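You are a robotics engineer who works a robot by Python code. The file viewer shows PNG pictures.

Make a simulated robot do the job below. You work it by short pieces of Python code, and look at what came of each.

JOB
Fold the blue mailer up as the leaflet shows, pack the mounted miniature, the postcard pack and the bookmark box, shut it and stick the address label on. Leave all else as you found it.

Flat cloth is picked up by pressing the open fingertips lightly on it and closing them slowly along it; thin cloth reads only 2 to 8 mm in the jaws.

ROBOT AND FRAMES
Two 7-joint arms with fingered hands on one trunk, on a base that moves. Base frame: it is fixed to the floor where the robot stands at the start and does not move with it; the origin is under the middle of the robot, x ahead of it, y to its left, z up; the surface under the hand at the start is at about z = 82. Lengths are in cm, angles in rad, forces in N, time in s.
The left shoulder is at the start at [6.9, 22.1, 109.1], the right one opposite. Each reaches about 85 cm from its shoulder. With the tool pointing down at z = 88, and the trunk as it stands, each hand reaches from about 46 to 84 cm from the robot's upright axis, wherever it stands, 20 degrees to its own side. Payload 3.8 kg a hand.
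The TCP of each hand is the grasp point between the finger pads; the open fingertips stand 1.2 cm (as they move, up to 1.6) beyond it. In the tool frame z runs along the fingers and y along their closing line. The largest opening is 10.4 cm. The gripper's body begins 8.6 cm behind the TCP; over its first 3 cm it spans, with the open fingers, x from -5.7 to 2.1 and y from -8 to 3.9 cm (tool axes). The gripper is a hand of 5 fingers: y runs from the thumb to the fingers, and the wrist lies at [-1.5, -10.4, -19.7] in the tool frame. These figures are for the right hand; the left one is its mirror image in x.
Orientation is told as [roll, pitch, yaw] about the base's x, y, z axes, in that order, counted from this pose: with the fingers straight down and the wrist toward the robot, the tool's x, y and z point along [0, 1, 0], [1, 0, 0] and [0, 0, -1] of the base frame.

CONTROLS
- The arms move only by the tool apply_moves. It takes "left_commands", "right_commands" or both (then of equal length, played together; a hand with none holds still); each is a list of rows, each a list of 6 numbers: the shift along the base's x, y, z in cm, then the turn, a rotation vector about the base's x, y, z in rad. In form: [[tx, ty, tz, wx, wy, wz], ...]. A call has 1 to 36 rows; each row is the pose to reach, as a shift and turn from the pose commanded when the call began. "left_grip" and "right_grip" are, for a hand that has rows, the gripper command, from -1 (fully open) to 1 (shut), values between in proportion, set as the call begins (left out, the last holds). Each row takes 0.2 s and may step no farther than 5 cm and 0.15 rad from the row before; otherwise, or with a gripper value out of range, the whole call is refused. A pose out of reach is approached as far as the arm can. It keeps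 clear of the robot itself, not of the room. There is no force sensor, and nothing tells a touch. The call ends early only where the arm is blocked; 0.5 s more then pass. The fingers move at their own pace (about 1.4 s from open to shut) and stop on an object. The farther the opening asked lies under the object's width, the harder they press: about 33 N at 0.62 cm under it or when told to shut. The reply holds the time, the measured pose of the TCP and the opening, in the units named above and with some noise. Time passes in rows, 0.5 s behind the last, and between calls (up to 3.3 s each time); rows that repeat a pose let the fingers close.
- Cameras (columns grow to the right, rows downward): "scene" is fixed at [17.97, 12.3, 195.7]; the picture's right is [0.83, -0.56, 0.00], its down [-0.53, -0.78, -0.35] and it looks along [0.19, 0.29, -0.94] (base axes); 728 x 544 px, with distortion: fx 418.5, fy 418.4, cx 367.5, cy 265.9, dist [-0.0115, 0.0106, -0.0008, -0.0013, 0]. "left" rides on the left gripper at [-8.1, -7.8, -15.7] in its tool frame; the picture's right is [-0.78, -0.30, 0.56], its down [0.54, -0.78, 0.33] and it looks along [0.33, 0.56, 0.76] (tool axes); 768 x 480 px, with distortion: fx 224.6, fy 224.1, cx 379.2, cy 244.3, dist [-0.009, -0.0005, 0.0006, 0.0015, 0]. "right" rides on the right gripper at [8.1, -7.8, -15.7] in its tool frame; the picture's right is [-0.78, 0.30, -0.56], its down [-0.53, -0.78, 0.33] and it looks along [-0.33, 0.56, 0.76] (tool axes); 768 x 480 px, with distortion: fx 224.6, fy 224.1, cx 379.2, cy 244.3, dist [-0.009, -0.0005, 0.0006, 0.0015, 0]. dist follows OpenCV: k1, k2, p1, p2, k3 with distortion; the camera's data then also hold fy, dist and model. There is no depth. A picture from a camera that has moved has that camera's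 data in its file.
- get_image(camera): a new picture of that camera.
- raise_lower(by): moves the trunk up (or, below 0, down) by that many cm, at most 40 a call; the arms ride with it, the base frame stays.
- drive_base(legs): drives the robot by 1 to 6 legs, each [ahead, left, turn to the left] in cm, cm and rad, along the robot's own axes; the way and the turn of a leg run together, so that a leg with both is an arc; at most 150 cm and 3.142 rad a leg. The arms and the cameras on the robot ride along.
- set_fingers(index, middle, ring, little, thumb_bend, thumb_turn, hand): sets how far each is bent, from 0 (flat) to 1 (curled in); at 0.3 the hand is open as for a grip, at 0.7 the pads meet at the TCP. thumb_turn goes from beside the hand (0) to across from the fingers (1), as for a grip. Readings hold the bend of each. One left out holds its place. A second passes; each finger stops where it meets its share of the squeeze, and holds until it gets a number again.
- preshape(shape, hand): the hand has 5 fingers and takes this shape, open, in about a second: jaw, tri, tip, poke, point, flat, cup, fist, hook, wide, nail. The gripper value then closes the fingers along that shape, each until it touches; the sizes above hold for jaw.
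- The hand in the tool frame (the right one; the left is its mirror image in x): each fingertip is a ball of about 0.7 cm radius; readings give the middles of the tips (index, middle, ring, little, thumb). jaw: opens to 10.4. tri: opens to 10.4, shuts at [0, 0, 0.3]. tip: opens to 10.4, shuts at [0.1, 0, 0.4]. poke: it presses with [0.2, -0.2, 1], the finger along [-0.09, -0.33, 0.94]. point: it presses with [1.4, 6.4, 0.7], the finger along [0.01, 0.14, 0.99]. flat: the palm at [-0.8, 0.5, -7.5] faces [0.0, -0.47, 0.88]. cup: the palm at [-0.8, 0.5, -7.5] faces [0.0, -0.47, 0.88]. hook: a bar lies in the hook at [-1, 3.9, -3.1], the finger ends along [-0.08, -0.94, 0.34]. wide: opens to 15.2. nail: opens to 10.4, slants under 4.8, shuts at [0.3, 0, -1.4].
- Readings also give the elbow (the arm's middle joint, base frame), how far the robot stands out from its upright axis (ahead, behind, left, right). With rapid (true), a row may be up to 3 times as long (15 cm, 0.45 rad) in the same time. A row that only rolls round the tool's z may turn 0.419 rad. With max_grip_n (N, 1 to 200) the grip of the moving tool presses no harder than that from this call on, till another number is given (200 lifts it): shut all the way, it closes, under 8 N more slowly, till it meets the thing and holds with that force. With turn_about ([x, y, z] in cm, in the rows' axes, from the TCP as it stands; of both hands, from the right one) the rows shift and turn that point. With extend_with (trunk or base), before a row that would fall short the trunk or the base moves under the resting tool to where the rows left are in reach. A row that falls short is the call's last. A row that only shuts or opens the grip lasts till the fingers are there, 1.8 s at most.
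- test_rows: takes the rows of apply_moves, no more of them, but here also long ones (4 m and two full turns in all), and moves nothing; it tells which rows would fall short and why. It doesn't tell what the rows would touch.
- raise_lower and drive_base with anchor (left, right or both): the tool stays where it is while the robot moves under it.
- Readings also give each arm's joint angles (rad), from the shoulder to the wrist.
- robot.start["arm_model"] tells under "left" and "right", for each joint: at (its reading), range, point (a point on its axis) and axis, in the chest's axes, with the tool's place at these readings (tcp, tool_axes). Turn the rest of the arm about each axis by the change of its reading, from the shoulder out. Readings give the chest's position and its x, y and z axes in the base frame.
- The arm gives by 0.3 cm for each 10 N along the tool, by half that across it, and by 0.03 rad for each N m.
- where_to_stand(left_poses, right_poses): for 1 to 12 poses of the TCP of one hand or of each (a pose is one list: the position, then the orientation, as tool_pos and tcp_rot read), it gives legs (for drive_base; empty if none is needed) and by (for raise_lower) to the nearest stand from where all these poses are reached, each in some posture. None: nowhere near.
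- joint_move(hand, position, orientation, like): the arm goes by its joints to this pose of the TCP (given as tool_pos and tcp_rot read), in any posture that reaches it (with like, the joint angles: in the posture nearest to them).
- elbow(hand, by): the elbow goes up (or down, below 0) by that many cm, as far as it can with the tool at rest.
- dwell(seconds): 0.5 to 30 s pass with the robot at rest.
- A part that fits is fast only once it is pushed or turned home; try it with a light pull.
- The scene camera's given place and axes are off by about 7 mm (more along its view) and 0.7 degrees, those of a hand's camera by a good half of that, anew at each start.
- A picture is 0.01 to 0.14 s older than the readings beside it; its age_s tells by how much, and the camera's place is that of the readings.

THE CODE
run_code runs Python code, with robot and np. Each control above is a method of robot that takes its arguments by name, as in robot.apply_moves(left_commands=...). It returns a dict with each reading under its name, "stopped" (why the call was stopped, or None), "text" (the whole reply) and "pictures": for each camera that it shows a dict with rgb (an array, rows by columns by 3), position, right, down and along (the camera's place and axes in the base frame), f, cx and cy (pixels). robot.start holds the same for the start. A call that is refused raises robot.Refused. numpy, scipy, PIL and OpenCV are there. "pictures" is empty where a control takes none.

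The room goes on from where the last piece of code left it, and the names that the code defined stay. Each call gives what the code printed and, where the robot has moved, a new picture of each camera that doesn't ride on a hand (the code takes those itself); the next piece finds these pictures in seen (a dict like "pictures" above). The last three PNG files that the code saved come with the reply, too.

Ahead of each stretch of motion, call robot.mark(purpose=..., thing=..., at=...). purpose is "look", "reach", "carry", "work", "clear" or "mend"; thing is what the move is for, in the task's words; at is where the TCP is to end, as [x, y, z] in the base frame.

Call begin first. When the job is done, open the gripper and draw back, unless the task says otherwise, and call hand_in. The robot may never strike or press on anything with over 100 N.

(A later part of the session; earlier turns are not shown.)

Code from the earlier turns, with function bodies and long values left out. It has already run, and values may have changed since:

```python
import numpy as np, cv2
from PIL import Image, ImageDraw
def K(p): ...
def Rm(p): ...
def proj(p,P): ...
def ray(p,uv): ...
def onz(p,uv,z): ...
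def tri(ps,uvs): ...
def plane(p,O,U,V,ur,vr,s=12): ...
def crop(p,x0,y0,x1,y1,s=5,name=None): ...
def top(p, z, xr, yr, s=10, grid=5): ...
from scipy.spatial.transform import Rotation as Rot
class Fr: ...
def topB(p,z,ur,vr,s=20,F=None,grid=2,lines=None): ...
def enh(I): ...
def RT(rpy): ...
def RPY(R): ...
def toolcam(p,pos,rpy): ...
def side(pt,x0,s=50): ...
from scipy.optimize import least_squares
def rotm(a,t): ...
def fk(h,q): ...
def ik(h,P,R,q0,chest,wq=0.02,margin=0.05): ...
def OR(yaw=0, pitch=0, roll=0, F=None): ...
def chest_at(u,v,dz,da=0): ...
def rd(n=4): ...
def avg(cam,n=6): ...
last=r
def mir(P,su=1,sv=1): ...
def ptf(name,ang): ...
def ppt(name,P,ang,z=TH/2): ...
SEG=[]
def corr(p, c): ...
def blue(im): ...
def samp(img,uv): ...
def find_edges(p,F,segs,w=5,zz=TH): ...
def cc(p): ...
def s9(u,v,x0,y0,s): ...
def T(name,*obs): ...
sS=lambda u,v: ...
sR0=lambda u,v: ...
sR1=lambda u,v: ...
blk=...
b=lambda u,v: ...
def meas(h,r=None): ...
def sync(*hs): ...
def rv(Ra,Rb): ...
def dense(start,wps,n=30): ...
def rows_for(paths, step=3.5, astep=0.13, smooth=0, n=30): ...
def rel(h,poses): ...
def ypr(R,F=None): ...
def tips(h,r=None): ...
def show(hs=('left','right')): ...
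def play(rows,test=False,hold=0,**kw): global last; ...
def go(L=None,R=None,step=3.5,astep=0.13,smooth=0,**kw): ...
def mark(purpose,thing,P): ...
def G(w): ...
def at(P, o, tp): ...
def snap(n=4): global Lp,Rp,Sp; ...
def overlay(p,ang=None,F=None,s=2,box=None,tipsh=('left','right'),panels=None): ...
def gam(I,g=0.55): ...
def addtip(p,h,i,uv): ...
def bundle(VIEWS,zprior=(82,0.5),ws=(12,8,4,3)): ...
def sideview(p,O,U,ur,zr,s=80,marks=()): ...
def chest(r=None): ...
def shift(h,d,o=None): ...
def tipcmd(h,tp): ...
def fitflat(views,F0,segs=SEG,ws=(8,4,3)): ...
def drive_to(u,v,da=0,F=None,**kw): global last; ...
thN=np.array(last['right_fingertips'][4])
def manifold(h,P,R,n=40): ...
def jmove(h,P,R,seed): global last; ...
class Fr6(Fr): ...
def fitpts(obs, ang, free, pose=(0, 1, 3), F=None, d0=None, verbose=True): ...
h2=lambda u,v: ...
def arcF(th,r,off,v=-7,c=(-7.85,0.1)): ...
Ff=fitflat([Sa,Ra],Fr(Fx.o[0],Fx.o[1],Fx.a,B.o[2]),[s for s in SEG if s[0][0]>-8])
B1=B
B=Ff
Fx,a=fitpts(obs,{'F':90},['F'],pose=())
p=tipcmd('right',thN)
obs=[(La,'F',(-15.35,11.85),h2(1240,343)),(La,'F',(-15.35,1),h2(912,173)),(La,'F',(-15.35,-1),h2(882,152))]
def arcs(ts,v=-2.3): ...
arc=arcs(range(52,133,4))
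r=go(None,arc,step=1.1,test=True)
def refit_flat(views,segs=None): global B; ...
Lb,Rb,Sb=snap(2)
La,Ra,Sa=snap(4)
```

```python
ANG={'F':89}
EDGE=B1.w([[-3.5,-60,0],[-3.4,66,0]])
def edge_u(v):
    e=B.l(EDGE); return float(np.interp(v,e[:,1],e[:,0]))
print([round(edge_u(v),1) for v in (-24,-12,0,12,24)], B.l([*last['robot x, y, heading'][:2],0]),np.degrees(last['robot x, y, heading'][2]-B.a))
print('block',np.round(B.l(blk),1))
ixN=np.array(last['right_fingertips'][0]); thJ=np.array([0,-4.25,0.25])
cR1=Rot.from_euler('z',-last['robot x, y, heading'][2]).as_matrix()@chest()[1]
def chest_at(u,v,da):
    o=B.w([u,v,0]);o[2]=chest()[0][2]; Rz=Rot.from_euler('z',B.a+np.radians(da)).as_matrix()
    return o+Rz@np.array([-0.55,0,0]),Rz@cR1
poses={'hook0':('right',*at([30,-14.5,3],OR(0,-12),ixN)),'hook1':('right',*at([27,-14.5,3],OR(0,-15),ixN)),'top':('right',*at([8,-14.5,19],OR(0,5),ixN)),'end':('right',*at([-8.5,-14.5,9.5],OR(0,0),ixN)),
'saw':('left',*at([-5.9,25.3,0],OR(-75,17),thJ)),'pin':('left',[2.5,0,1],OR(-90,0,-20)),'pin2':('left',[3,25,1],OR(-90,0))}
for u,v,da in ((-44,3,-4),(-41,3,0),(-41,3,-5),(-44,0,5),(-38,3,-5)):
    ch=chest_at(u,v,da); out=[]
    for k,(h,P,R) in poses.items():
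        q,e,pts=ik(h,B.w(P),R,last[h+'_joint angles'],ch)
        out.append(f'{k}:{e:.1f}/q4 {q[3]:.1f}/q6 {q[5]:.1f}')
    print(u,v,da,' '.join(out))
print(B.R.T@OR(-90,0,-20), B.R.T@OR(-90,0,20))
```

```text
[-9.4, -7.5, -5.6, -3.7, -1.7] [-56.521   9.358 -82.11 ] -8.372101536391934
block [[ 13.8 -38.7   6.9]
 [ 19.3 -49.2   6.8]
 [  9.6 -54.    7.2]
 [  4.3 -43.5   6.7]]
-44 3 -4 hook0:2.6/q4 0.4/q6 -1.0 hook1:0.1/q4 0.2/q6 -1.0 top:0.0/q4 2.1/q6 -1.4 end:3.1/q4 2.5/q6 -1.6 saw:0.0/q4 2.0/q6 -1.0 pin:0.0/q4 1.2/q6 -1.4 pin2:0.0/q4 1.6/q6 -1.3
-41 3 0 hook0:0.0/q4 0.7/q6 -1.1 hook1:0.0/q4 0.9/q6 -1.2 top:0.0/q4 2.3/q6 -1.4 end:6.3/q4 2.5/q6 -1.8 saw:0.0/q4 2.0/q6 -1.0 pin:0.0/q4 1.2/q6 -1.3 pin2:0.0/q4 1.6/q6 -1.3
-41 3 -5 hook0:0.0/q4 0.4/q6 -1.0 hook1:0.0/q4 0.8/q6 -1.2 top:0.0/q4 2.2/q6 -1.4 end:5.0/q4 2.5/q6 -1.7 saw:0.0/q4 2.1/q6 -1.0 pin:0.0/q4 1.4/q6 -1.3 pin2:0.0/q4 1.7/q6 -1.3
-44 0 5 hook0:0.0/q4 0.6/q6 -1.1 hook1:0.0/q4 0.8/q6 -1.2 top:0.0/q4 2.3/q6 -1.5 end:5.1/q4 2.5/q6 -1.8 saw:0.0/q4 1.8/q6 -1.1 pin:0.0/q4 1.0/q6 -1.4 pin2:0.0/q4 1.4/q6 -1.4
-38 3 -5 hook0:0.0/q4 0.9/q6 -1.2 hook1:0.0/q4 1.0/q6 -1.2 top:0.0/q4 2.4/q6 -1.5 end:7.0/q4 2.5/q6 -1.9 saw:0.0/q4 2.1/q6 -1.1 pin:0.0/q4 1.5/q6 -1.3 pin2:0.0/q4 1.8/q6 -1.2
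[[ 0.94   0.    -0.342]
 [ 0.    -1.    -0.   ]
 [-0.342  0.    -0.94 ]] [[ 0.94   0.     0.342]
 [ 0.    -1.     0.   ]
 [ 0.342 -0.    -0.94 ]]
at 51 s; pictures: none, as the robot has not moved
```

```python
mark('reach','blue mailer lid',[6,-14,11])
Lw=[shift('left',[0,0,2.6]),at([-5.7,25.3,2.6],OR(-75,17),thJ)]
Rw=[shift('right',[0.3,0,5.5]),([6,-19,11],OR(-8,-10))]
go(Lw,Rw,step=[2.5,3.5],smooth=6)
drive_to(-43,2,0,anchor='left'); show()
La,Ra,Sa=snap(4); refit_flat([Sa,Ra,La])
gam(overlay(La,ANG,s=2),0.7).save('a.png');gam(overlay(Ra,ANG,s=2),0.7).save('b.png')
```

```text
["left joints allow a turn about the tool's z of: [2.443, -2.793]", "right joints allow a turn about the tool's z of: [1.047, -0.873]"]
drive [14.044 -6.36 ] 0.14612073712131513 None [-42.973   2.449] -0.006917727481914614
left: tcp [-4.46 21.57  4.08] ypr [-75.2  16.9   0.2] dev [0. 0. 0.] [0. 0. 0.] w 6.84 idx [-3.98 17.45  4.92] mid [-2.27 17.81  4.94] thumb [-5.45 25.45  2.56]
   bend [0.43, 0.43, 0.43, 0.43, 0.43, 0.99] q [-0.021, 0.911, -0.11, 1.976, 1.686, -1.103, -1.103] elbow [-39.  47.  19.]
right: tcp [ 23.05 -16.81  11.04] ypr [ 0.5 -9.9  0.1] dev [0. 0. 0.] [0. 0. 0.] w 5.35 idx [ 26.48 -16.7   11.42] mid [ 23.4 -17.7  15.7] thumb [ 19.72 -16.83  12.61]
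   bend [0.55, 0.93, 0.95, 0.96, 0.38, 1.0] q [1.171, 0.424, -0.829, 1.096, 0.738, -1.347, 0.422] elbow [-15. -29.  27.]
[79, 62, 43] 0.8571858049959085
moved [0.09 0.11 0.  ] -0.04
at 57 s; pictures: scene, a.png, b.png
```

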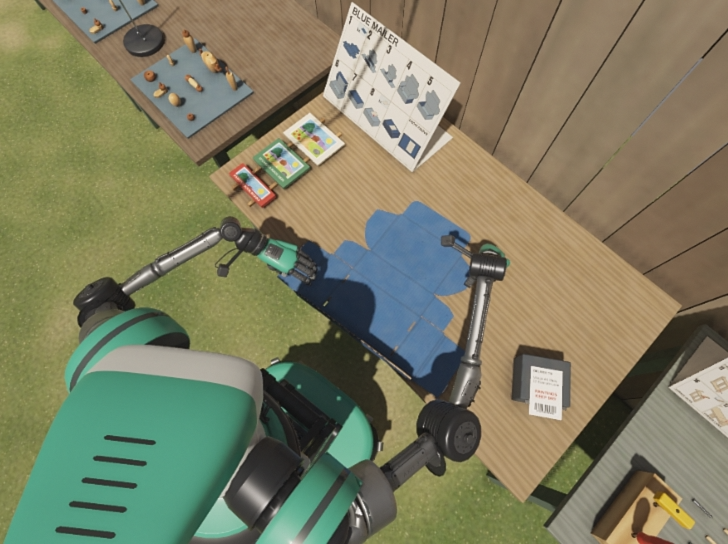

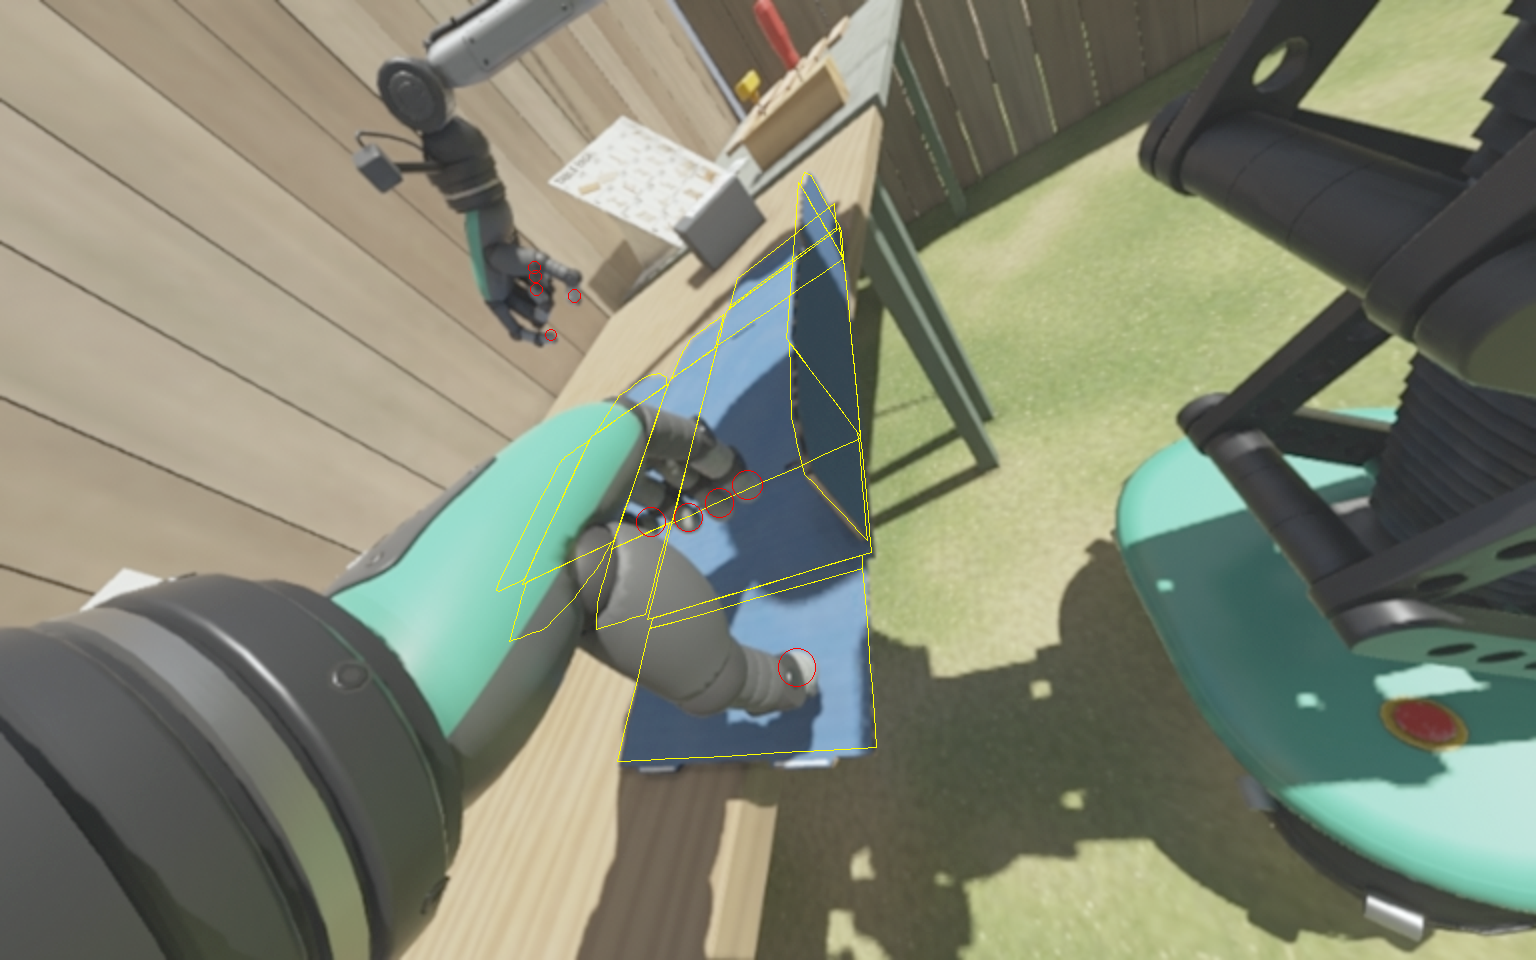

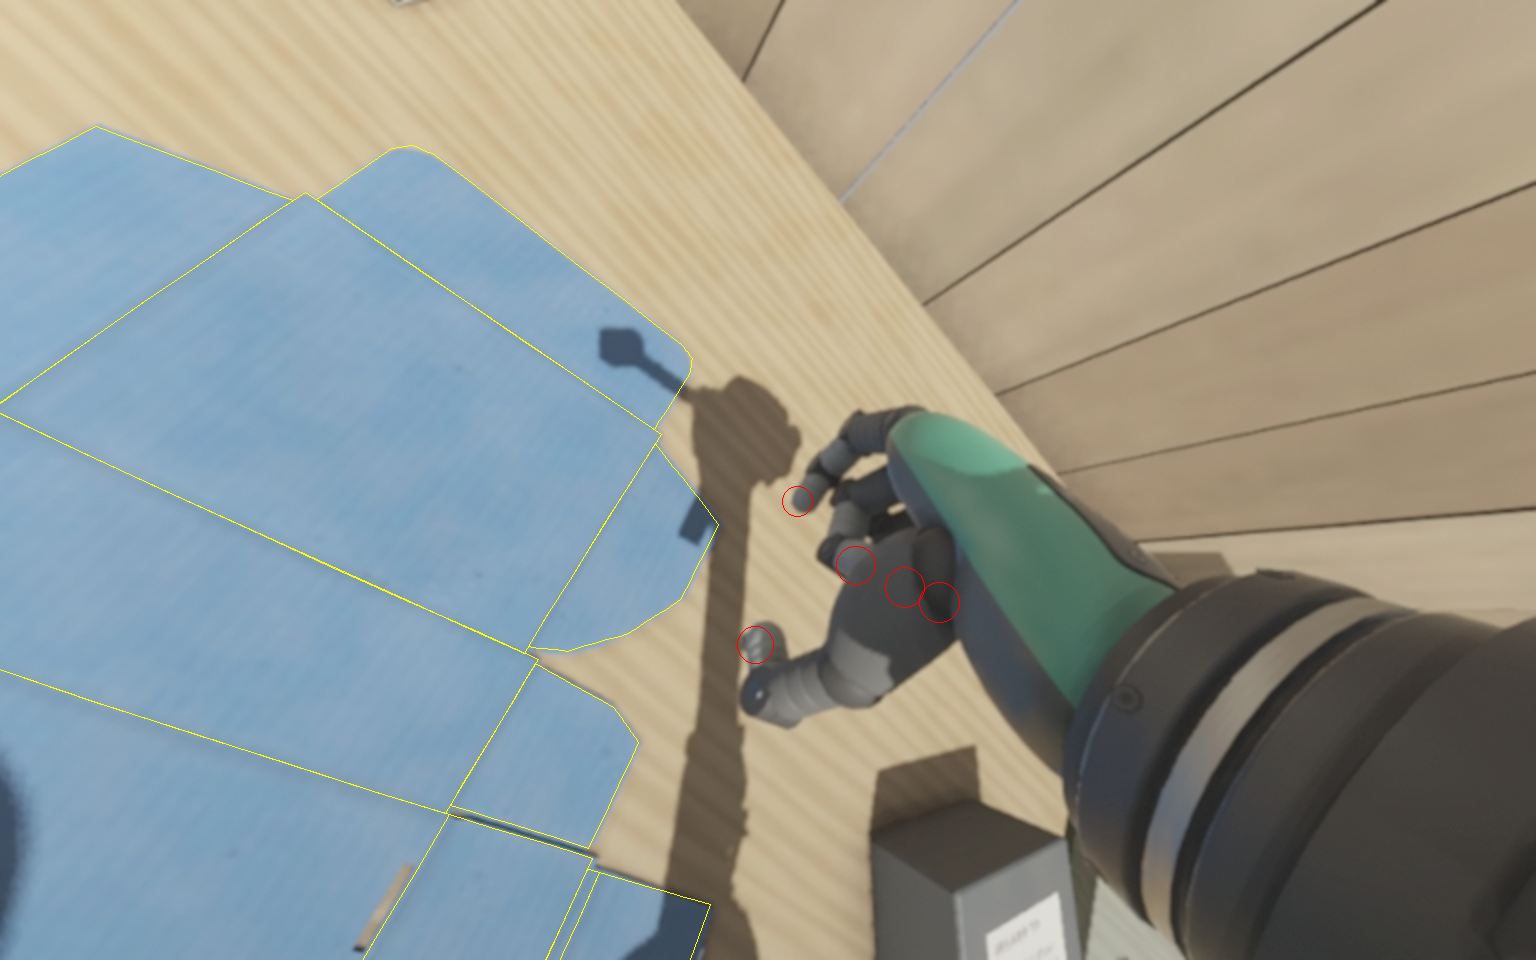

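```python
print('edge',B.l(onz(cc(La),[h2(725,800),h2(708,950),h2(872,190),h2(880,112)],B.o[2])),edge_u(25))
mark('work','blue mailer lid',[-4.5,21.5,1.4])
Lw=[at([-5.7,25.3,1.4],OR(-75,17),thJ),at([-5.8,25.3,-0.05],OR(-75,17),thJ)]
Rw=[at([29.5,-15.5,10],OR(0,-16),ixN),at([30.6,-15,8.5],OR(0,-19),ixN)]
r=go(Lw,Rw,step=[1.5,0.35],test=True)
if 'every row' in r['text']:
    go(Lw,Rw,step=[1.5,0.35]); show()
    La,Ra,Sa=snap(4)
    gam(overlay(La,ANG,s=2),0.7).save('a.png');gam(overlay(Ra,ANG,s=2),0.7).save('b.png'); overlay(Sa,ANG,s=5,box=(260,180,520,420)).save('c.png')
```

```text
edge [[ -0.371  29.184   0.   ]
 [ -0.317  33.589   0.   ]
 [-11.666 -23.652   0.   ]
 [-15.183 -49.5     0.   ]] -1.6755472954093946
8 rows: right hand would fall short: row 6, 7, 8 (row 6: the arm is stretched; short by 0.5 cm and 0.017 rad; the last pose is in reach with the trunk moved by -5.0 cm; with extend_with the robot looks for a place from which the rows are in reach)
left fingertips at the last pose, as now bent (base frame): [[23.4, 51.2, 84.5], [24.8, 52.1, 84.5], [26.2, 53.1, 84.9], [27.2, 54.1, 86.1], [19.3, 58.3, 82.1]]
right fingertips at the last pose, as now bent (base frame): [[66.9, 31.8, 90.7], [64.9, 30.2, 95.4], [65.4, 28.7, 96.2], [65.9, 27.7, 96.9], [60.8, 29.7, 93.0]]
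at 57 s; pictures: scene
```

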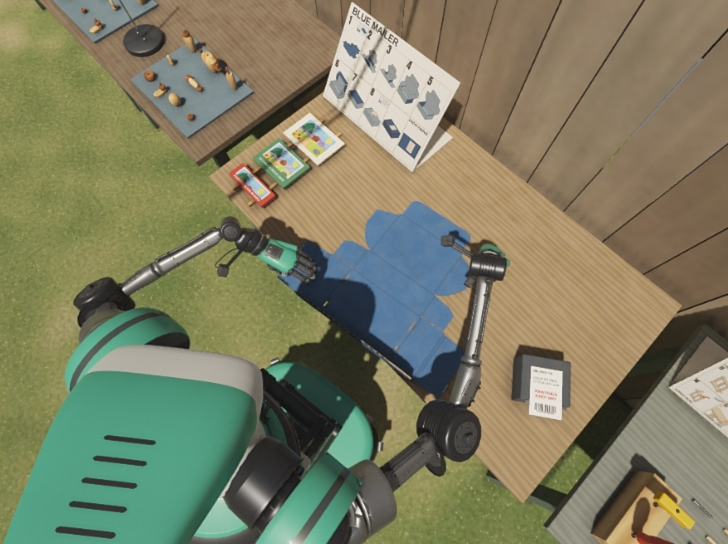

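```python
mark('reach','blue mailer lid',Rw[-1][0])
r=robot.raise_lower(by=-8,anchor='both'); last=r; print(r['stopped']); show(); sync()
r=go(Lw,Rw,step=[1.5,0.35],test=True)
if 'every row' in r['text']:
    mark('work','blue mailer lid',[-4.5,21.5,1.4])
    go(Lw,Rw,step=[1.5,0.35]); show()
    La,Ra,Sa=snap(4)
    gam(overlay(La,ANG,s=2),0.7).save('a.png');gam(overlay(Ra,ANG,s=2),0.7).save('b.png'); overlay(Sa,ANG,s=5,box=(260,180,520,420)).save('c.png')
```

```text
None
left: tcp [-4.6  21.51  4.19] ypr [-75.1  16.9   0.2] dev [-0.03  0.05  0.11] [0. 0. 0.] w 6.84 idx [-4.12 17.39  5.03] mid [-2.41 17.75  5.05] thumb [-5.6  25.39  2.67]
   bend [0.43, 0.43, 0.43, 0.43, 0.43, 0.99] q [-0.03, 1.023, 0.122, 2.19, 1.778, -1.152, -0.916] elbow [-37.  49.  15.]
right: tcp [ 22.93 -17.04  11.16] ypr [ 0.6 -9.7  0.1] dev [-0.04 -0.14  0.12] [ 0.    -0.003  0.001] w 5.35 idx [ 26.36 -16.92  11.55] mid [ 23.27 -17.93  15.82] thumb [ 19.6  -17.06  12.72]
   bend [0.55, 0.93, 0.95, 0.96, 0.38, 1.0] q [1.325, 0.482, -0.764, 1.281, 0.773, -1.56, 0.464] elbow [-12. -31.  21.]
8 rows: every row is in reach
left fingertips at the last pose, as now bent (base frame): [[23.4, 51.2, 84.3], [24.8, 52.1, 84.3], [26.2, 53.1, 84.8], [27.2, 54.1, 86.0], [19.4, 58.3, 81.9]]
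right fingertips at the last pose, as now bent (base frame): [[66.9, 32.0, 90.5], [64.9, 30.3, 95.3], [65.4, 28.8, 96.1], [65.9, 27.8, 96.8], [60.8, 29.9, 92.9]]
["left joints allow a turn about the tool's z of: [2.793, -0.873]", "right joints allow a turn about the tool's z of: [0.524, -0.349]"]
left: tcp [-4.75 21.54  1.65] ypr [-75.   16.8   0.3] dev [0.02 0.1  0.22] [ 0.005 -0.005  0.001] w 6.79 idx [-4.25 17.43  2.48] mid [-2.55 17.79  2.5 ] thumb [-5.63 25.47  0.17]
   bend [0.43, 0.43, 0.43, 0.43, 0.44, 1.0] q [-0.063, 0.997, 0.087, 2.169, 1.74, -1.126, -0.967] elbow [-38.  49.  14.]
right: tcp [ 27.05 -15.     8.59] ypr [  0.2 -19.4   0.2] dev [-0.1   0.08 -0.08] [0.003 0.006 0.003] w 5.35 idx [ 30.5  -14.91   8.4 ] mid [ 28.17 -15.9   13.13] thumb [ 24.03 -15.    10.69]
   bend [0.55, 0.93, 0.95, 0.96, 0.38, 1.0] q [1.55, 0.173, -0.812, 0.592, 0.773, -1.477, 0.257] elbow [ -8. -23.  26.]
at 61 s; pictures: scene, a.png, b.png, c.png
```

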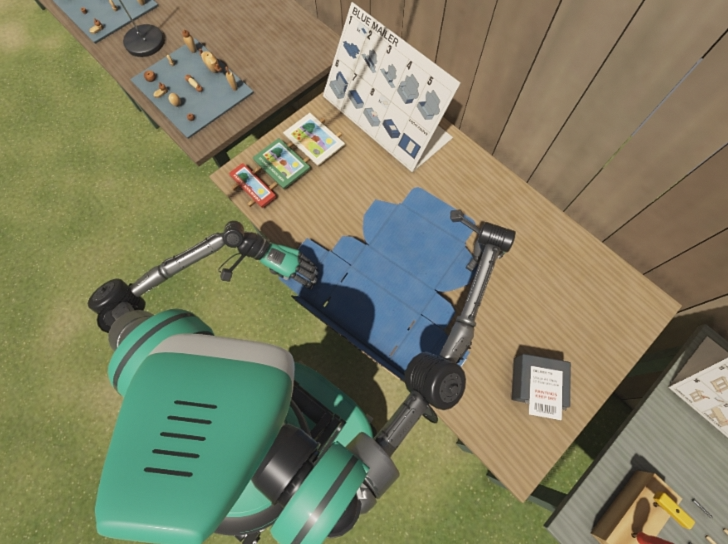

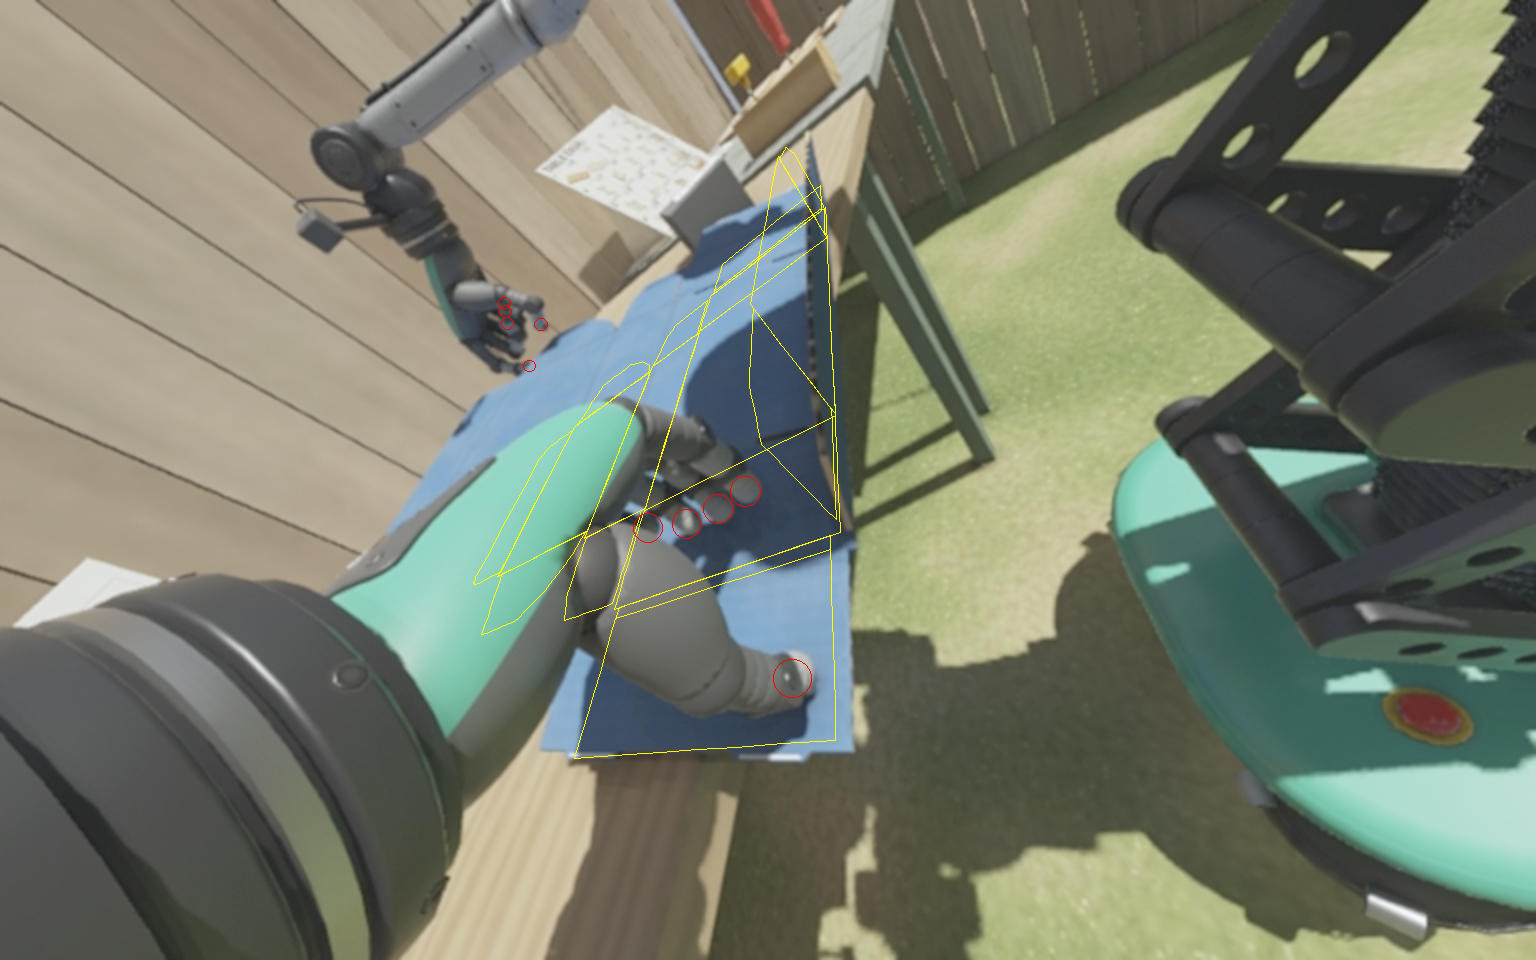

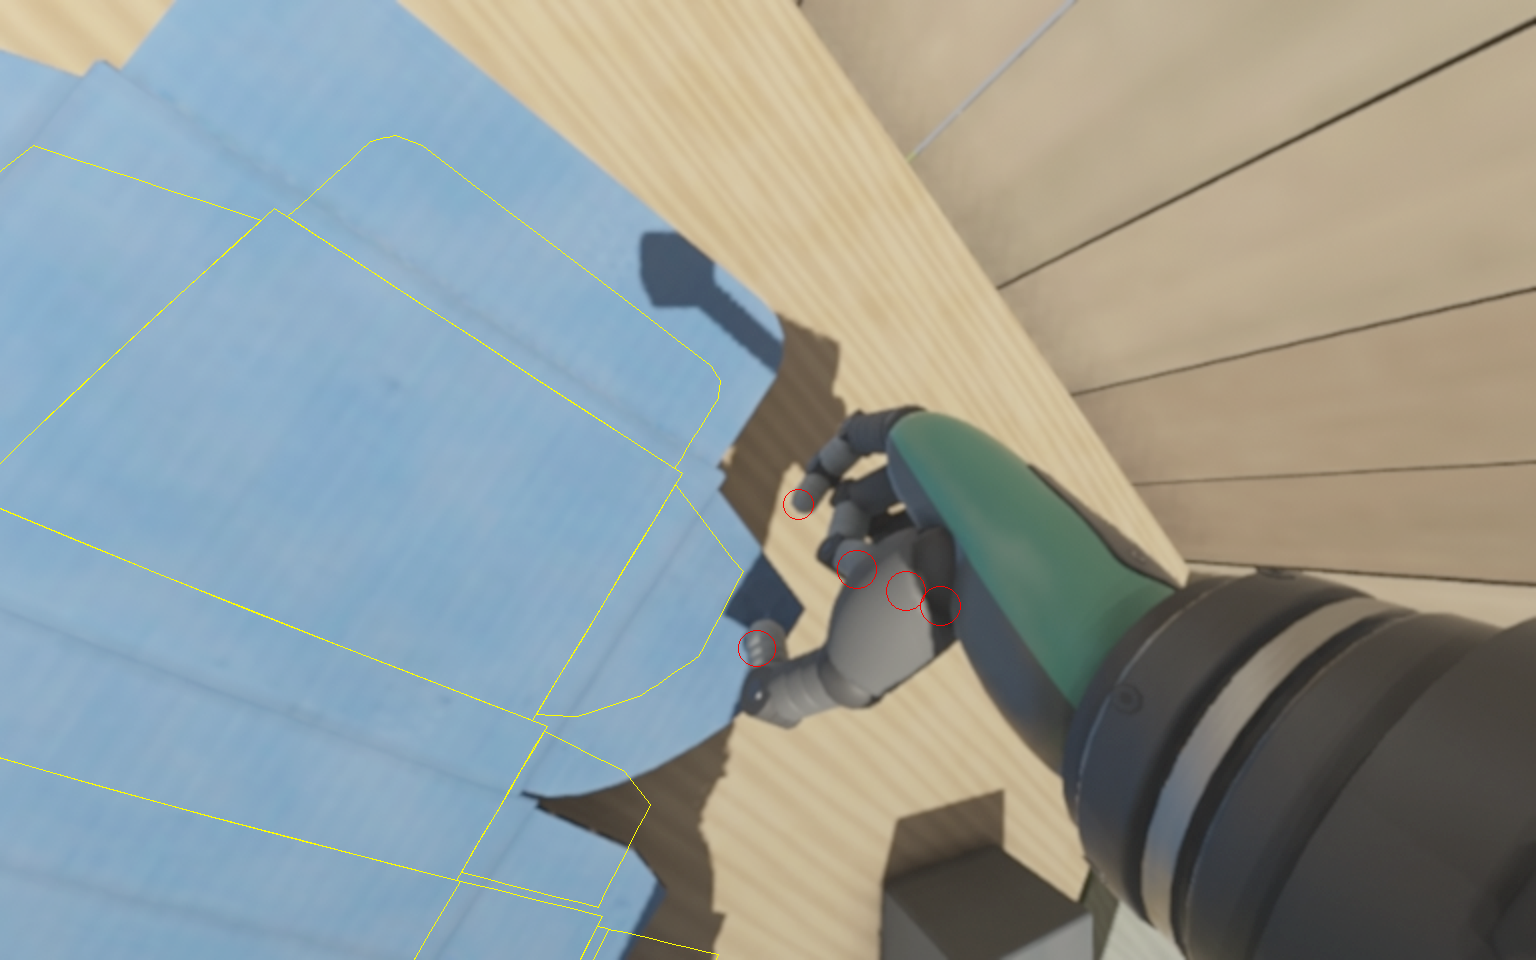

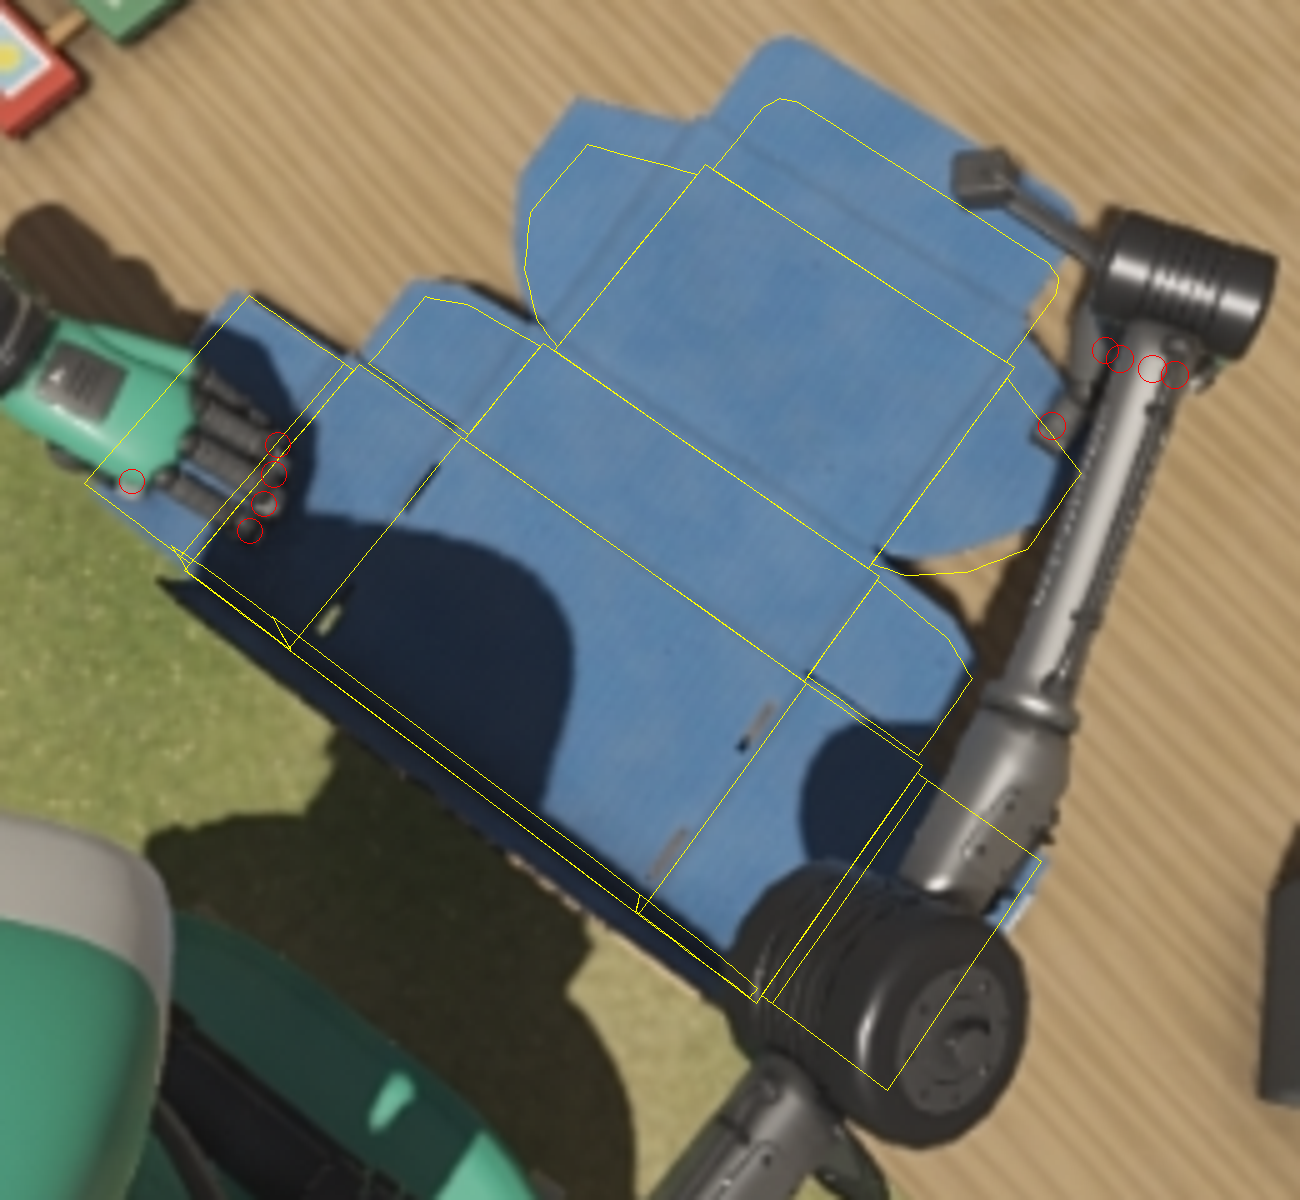

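```python
sS=lambda u,v:s9(u,v,260,180,5)
obs=[(Ra,'Dr',(27.4,-17.6),h2(804,608)),(Ra,'Dr',(29.8,-11.05),h2(719,489)),(Ra,'L',(30.6,-11.05),h2(725,469)),(Ra,'L',(30.6,11.05),h2(103,61)),(Ra,'Dl',(29.8,11.05),h2(82,76)),(Ra,'L',(15.35,-11.05),h2(523,794)),(Ra,'Ker',(13.55,-19.2),h2(665,886)),
(Sa,'Dl',(27.4,17.6),sS(578,97)),(Sa,'L',(30.6,11.05),sS(703,117)),(Sa,'L',(15.35,-11.05),sS(874,548)),(Sa,'Il',(7.35,27.6),sS(240,290)),(Sa,'base',(4.15,-11.52),sS(757,727)),(Sa,'base',(-4.15,-11.52),sS(667,853)),(Sa,'base',(-4.15,11.52),sS(334,610)),(Sa,'base',(4.15,11.52),sS(424,487)),(La,'Il',(7.35,27.6),h2(540,750)),(La,'Il',(-7.35,27.6),h2(853,750))]
Fx,a=fitpts(obs,ANG,['K','L'],pose=range(6))
fl=lambda u,v:B.l(Fx.w(ppt('Dr',(u,v),a)))[0]
print(fl(27.4,-17.6),fl(28.4,-14.8),fl(29.8,-11.05),fl(22,-14.8))
print(B.l(tri([cc(Ra),cc(Sa)],[h2(719,489),sS(1028,333)])[0]))
```

```text
pose [ -0.07  -0.03   1.24  -0.29 -14.28  -2.26] {'K': 0.7, 'L': -2.7} res [-0.4  0.4 -2.3 -0.1 -0.1  1.9 -0.6 -2.1  1.   1.2 -2.7 -0.7  1.   0.3  0.3 -0.4  0.3 -1.5  0.2 -0.1  0.5 -1.2  1.1 -0.7  1.1 -0.4  1.2 -1.3  0.4
 -0.8  0.2 -0.6  0.2 -0.7]
[ 26.449 -17.496   8.451] [ 27.44  -14.694   8.557] [ 28.826 -10.942   8.712] [ 21.187 -14.716   7.193]
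[ 28.86  -11.075   8.637]
at 61 s; pictures: none, as the robot has not moved
```

```python
oH=OR(0,-19)
mark('reach','blue mailer lid',at([26,-14.7,7.25],oH,ixN)[0])
go(None,[at([29.3,-14.7,7.55],oH,ixN),at([27.6,-14.7,7.45],oH,ixN),at([26.05,-14.7,7.3],oH,ixN)],step=[1.2,1,0.8]); show(['right'])
La,Ra,Sa=snap(3)
I=Image.new('RGB',(1500,900)); I.paste(gam(overlay(La,a,Fx,s=7,box=(220,120,330,230),panels=['Dr','L']),0.7),(0,0)); I.paste(gam(overlay(Ra,a,Fx,s=5,box=(330,190,476,370),panels=['Dr']),0.7),(770,0)); I.save('a.png')
```

```text
["right joints allow a turn about the tool's z of: [1.047, -0.873]"]
right: tcp [ 22.53 -14.63   7.44] ypr [ -0.1 -19.1  -0. ] dev [-0.07  0.15 -0.03] [ 0.     0.002 -0.001] w 5.35 idx [ 25.98 -14.56   7.26] mid [ 23.62 -15.52  11.98] thumb [ 19.5  -14.62   9.53]
   bend [0.55, 0.93, 0.95, 0.96, 0.38, 1.0] q [1.354, 0.353, -0.789, 1.07, 0.775, -1.609, 0.429] elbow [-11. -28.  21.]
at 62 s; pictures: scene, a.png
```

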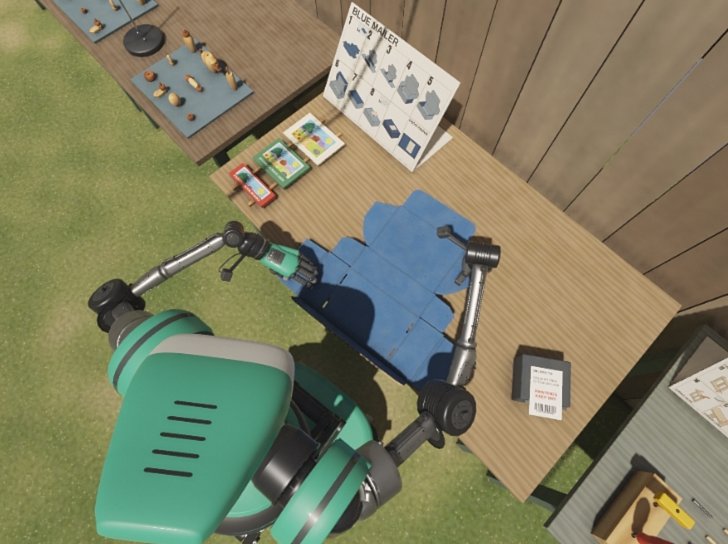

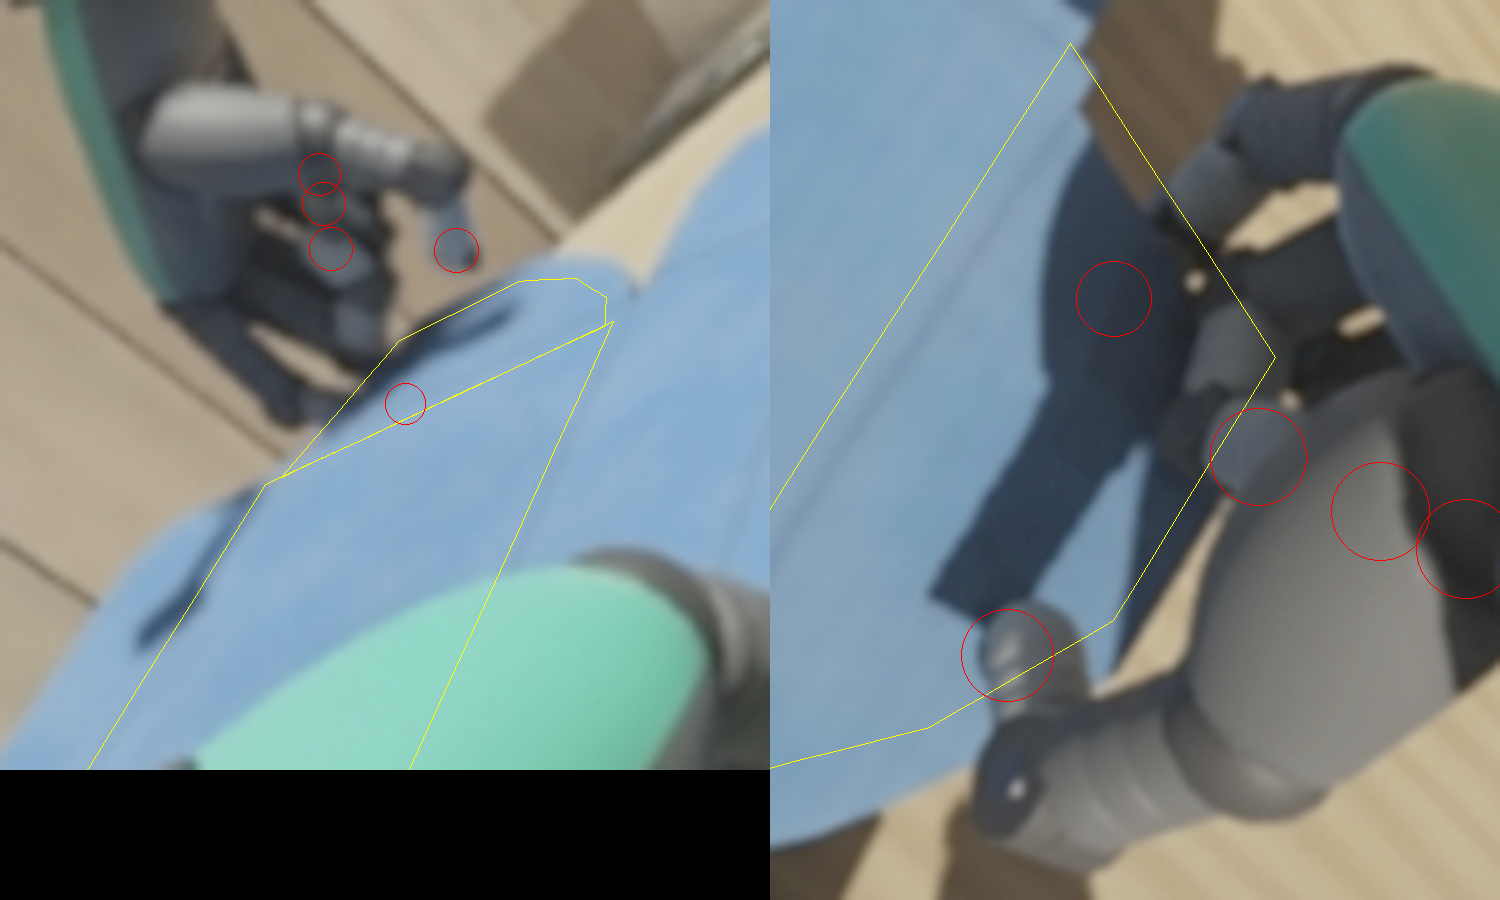

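```python
gam(overlay(Ra,None,s=2),0.8).save('a.png'); overlay(Sa,None,s=5,box=(260,180,520,420)).save('b.png')
```

```text
at 62 s; pictures: a.png, b.png
```

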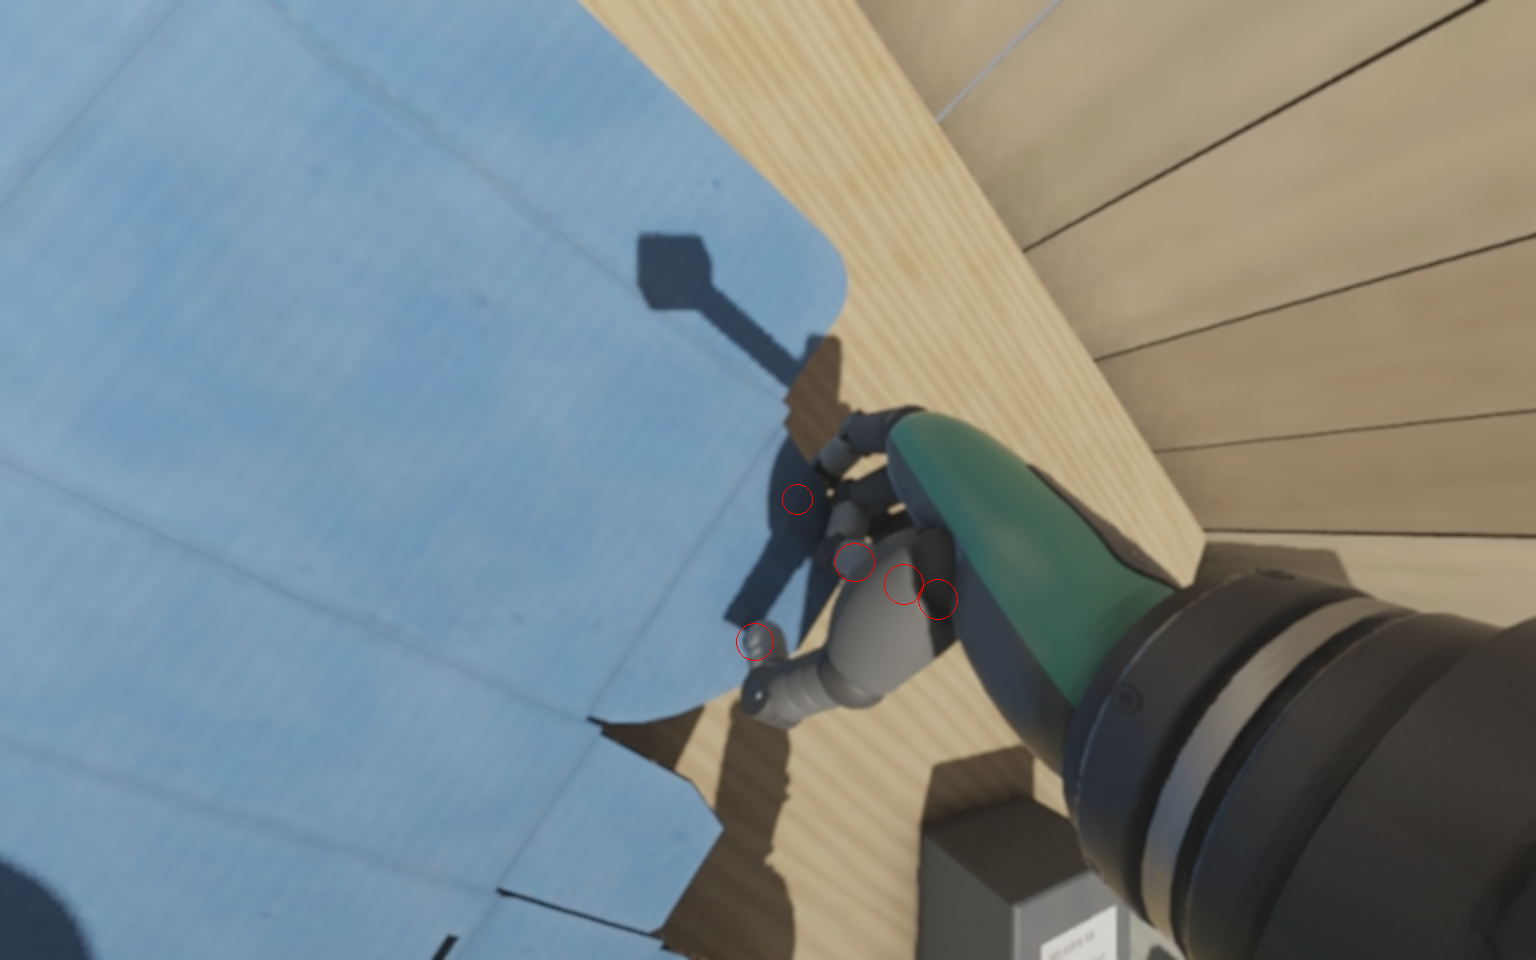

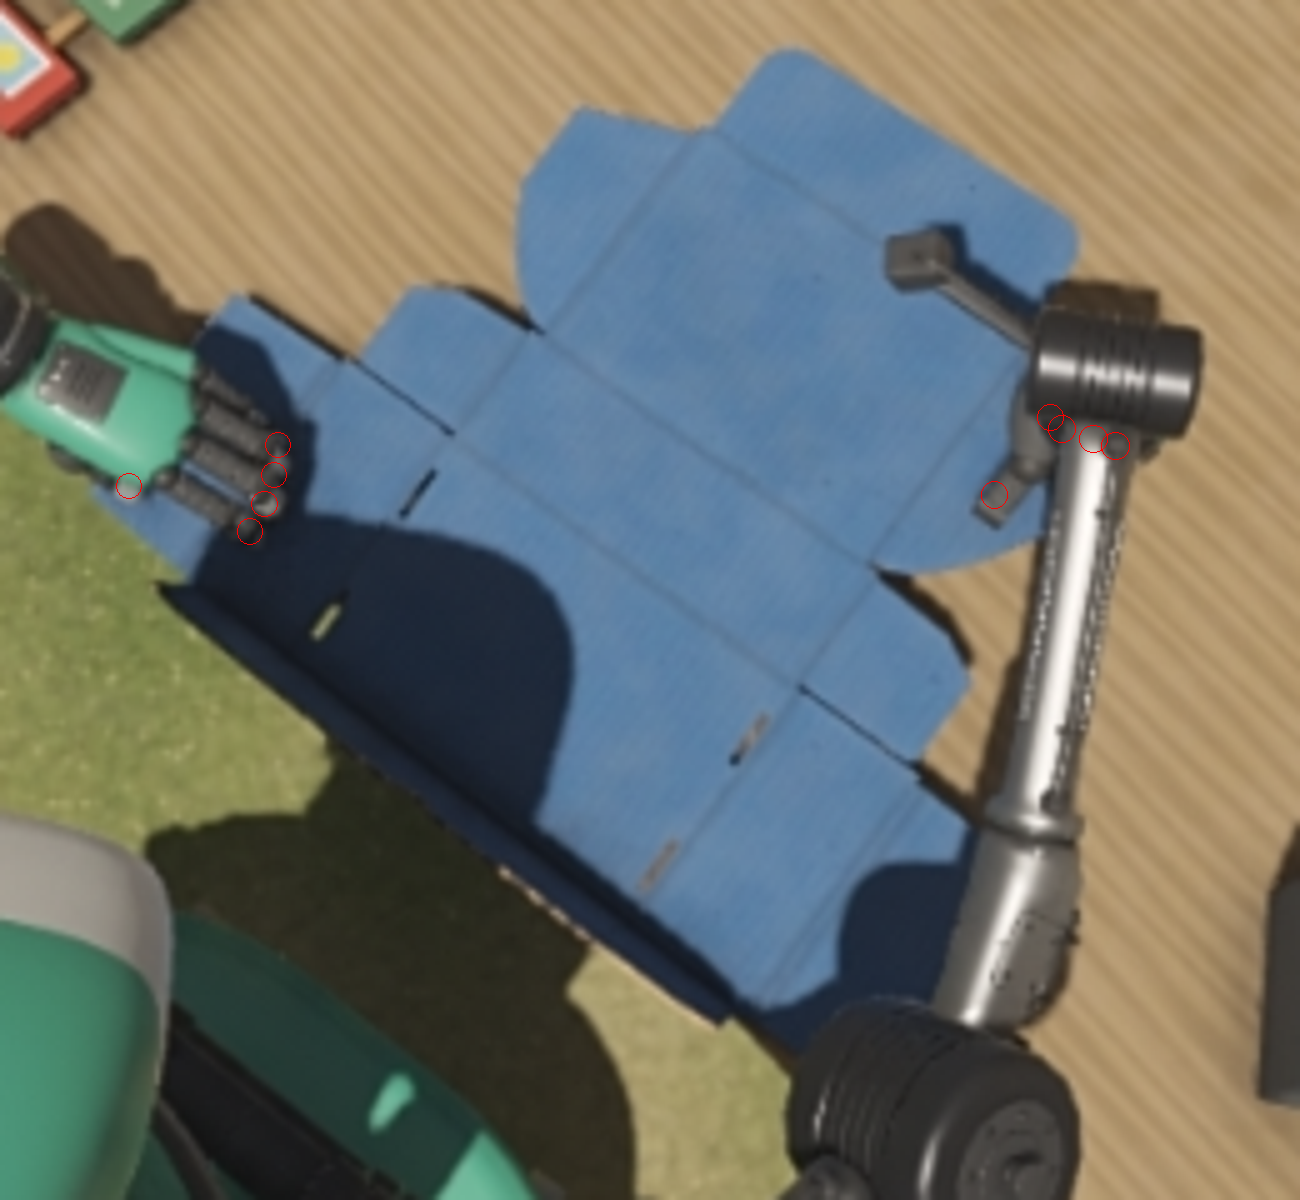

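```python
obs=[(Ra,'Dr',(29.8,-11.05),h2(783,422)),(Ra,'L',(30.6,-11.05),h2(790,409)),(Ra,'L',(15.35,-11.05),h2(588,718)),(Ra,'Ker',(13.55,-19.2),h2(724,829)),(Ra,'base',(8,-11.85),h2(499,890)),
(Sa,'Dl',(27.4,17.6),sS(583,107)),(Sa,'L',(30.6,11.05),sS(706,127)),(Sa,'L',(15.35,-11.05),sS(870,565)),(Sa,'Il',(7.35,27.6),sS(238,293)),(Sa,'base',(4.15,-11.52),sS(750,739)),(Sa,'base',(-4.15,-11.52),sS(659,866)),(Sa,'base',(-4.15,11.52),sS(330,616)),(Sa,'base',(4.15,11.52),sS(419,493)),(Sa,'Ker',(13.55,-19.2),sS(970,681))]
Fx,a=fitpts(obs,ANG,['K','L'],pose=range(6),d0=[0,0,1.2,0,-14,-2])
ix=tips('right')[0]; R_,t_=ptf('Dr',a); print('index in flap coords',R_.T@(Fx.l(ix)-t_))
print(B.l(Fx.w([[7.85,-14.7,0],[-7.85,0,0],[3,0,0.3]])))
```

```text
pose [-1.08 -0.21  2.12 -1.26 -9.67 -3.22] {'K': 1.9, 'L': 0.9} res [-0.8  0.7  0.8 -0.5 -1.2  0.5  0.9 -0.9 -0.8 -0.  -0.   0.6  0.2 -0.4  0.3  0.1  0.9 -0.   1.   0.2  0.5  0.3 -0.  -0.8  0.4  0.1  1.9  0.4]
index in flap coords [ 27.676 -14.009  -1.135]
[[  6.335 -14.98    4.215]
 [ -8.818  -0.106   0.792]
 [  1.824  -0.226   2.921]]
at 62 s; pictures: none, as the robot has not moved
```

```python
def tiltF(d,tau):
    F=Fr6(B,[d[0],d[1],0,d[2],0,0]); ax=(EDGE[0]-EDGE[1]); Rr=rotm(ax,np.radians(tau))
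    F.o=EDGE[0]+Rr@(F.o-EDGE[0]); F.R=Rr@F.R; return F
def res(x):
    F=tiltF(x[:3],x[3]); a=dict(ANG,K=x[4],L=x[5])
    return np.concatenate([proj(cc(p),F.w(ppt(k,P,a)))[0]-np.array(uv) for p,k,P,uv in obs])
s=least_squares(res,[0,0,0,14,0,0]); print(s.x,np.round(s.fun,1)); xs=s.x
Fx=tiltF(xs[:3],xs[3]); a=dict(ANG,K=xs[4],L=xs[5]); R_,t_=ptf('Dr',a); print('index in flap coords',R_.T@(Fx.l(ix)-t_))
print(B.l(Fx.w([[7.85,-14.7,0],[-7.85,0,0],[3,0,0.3]])))
```

```text
[-0.691 -0.256 -0.833 16.346 -4.037 -0.082] [-0.9  0.8  0.7 -0.3 -1.3  0.9  0.7 -1.3 -0.9  0.  -0.1  0.1  0.3 -0.7  0.3  0.1  0.5 -0.6  1.1  0.3  1.   0.2  1.  -0.5  0.6  0.1  1.9  0.4]
index in flap coords [ 27.686 -14.009  -1.059]
[[  6.353 -14.974   4.172]
 [ -8.427  -0.16   -0.793]
 [  1.91   -0.236   2.517]]
at 62 s; pictures: none, as the robot has not moved
```

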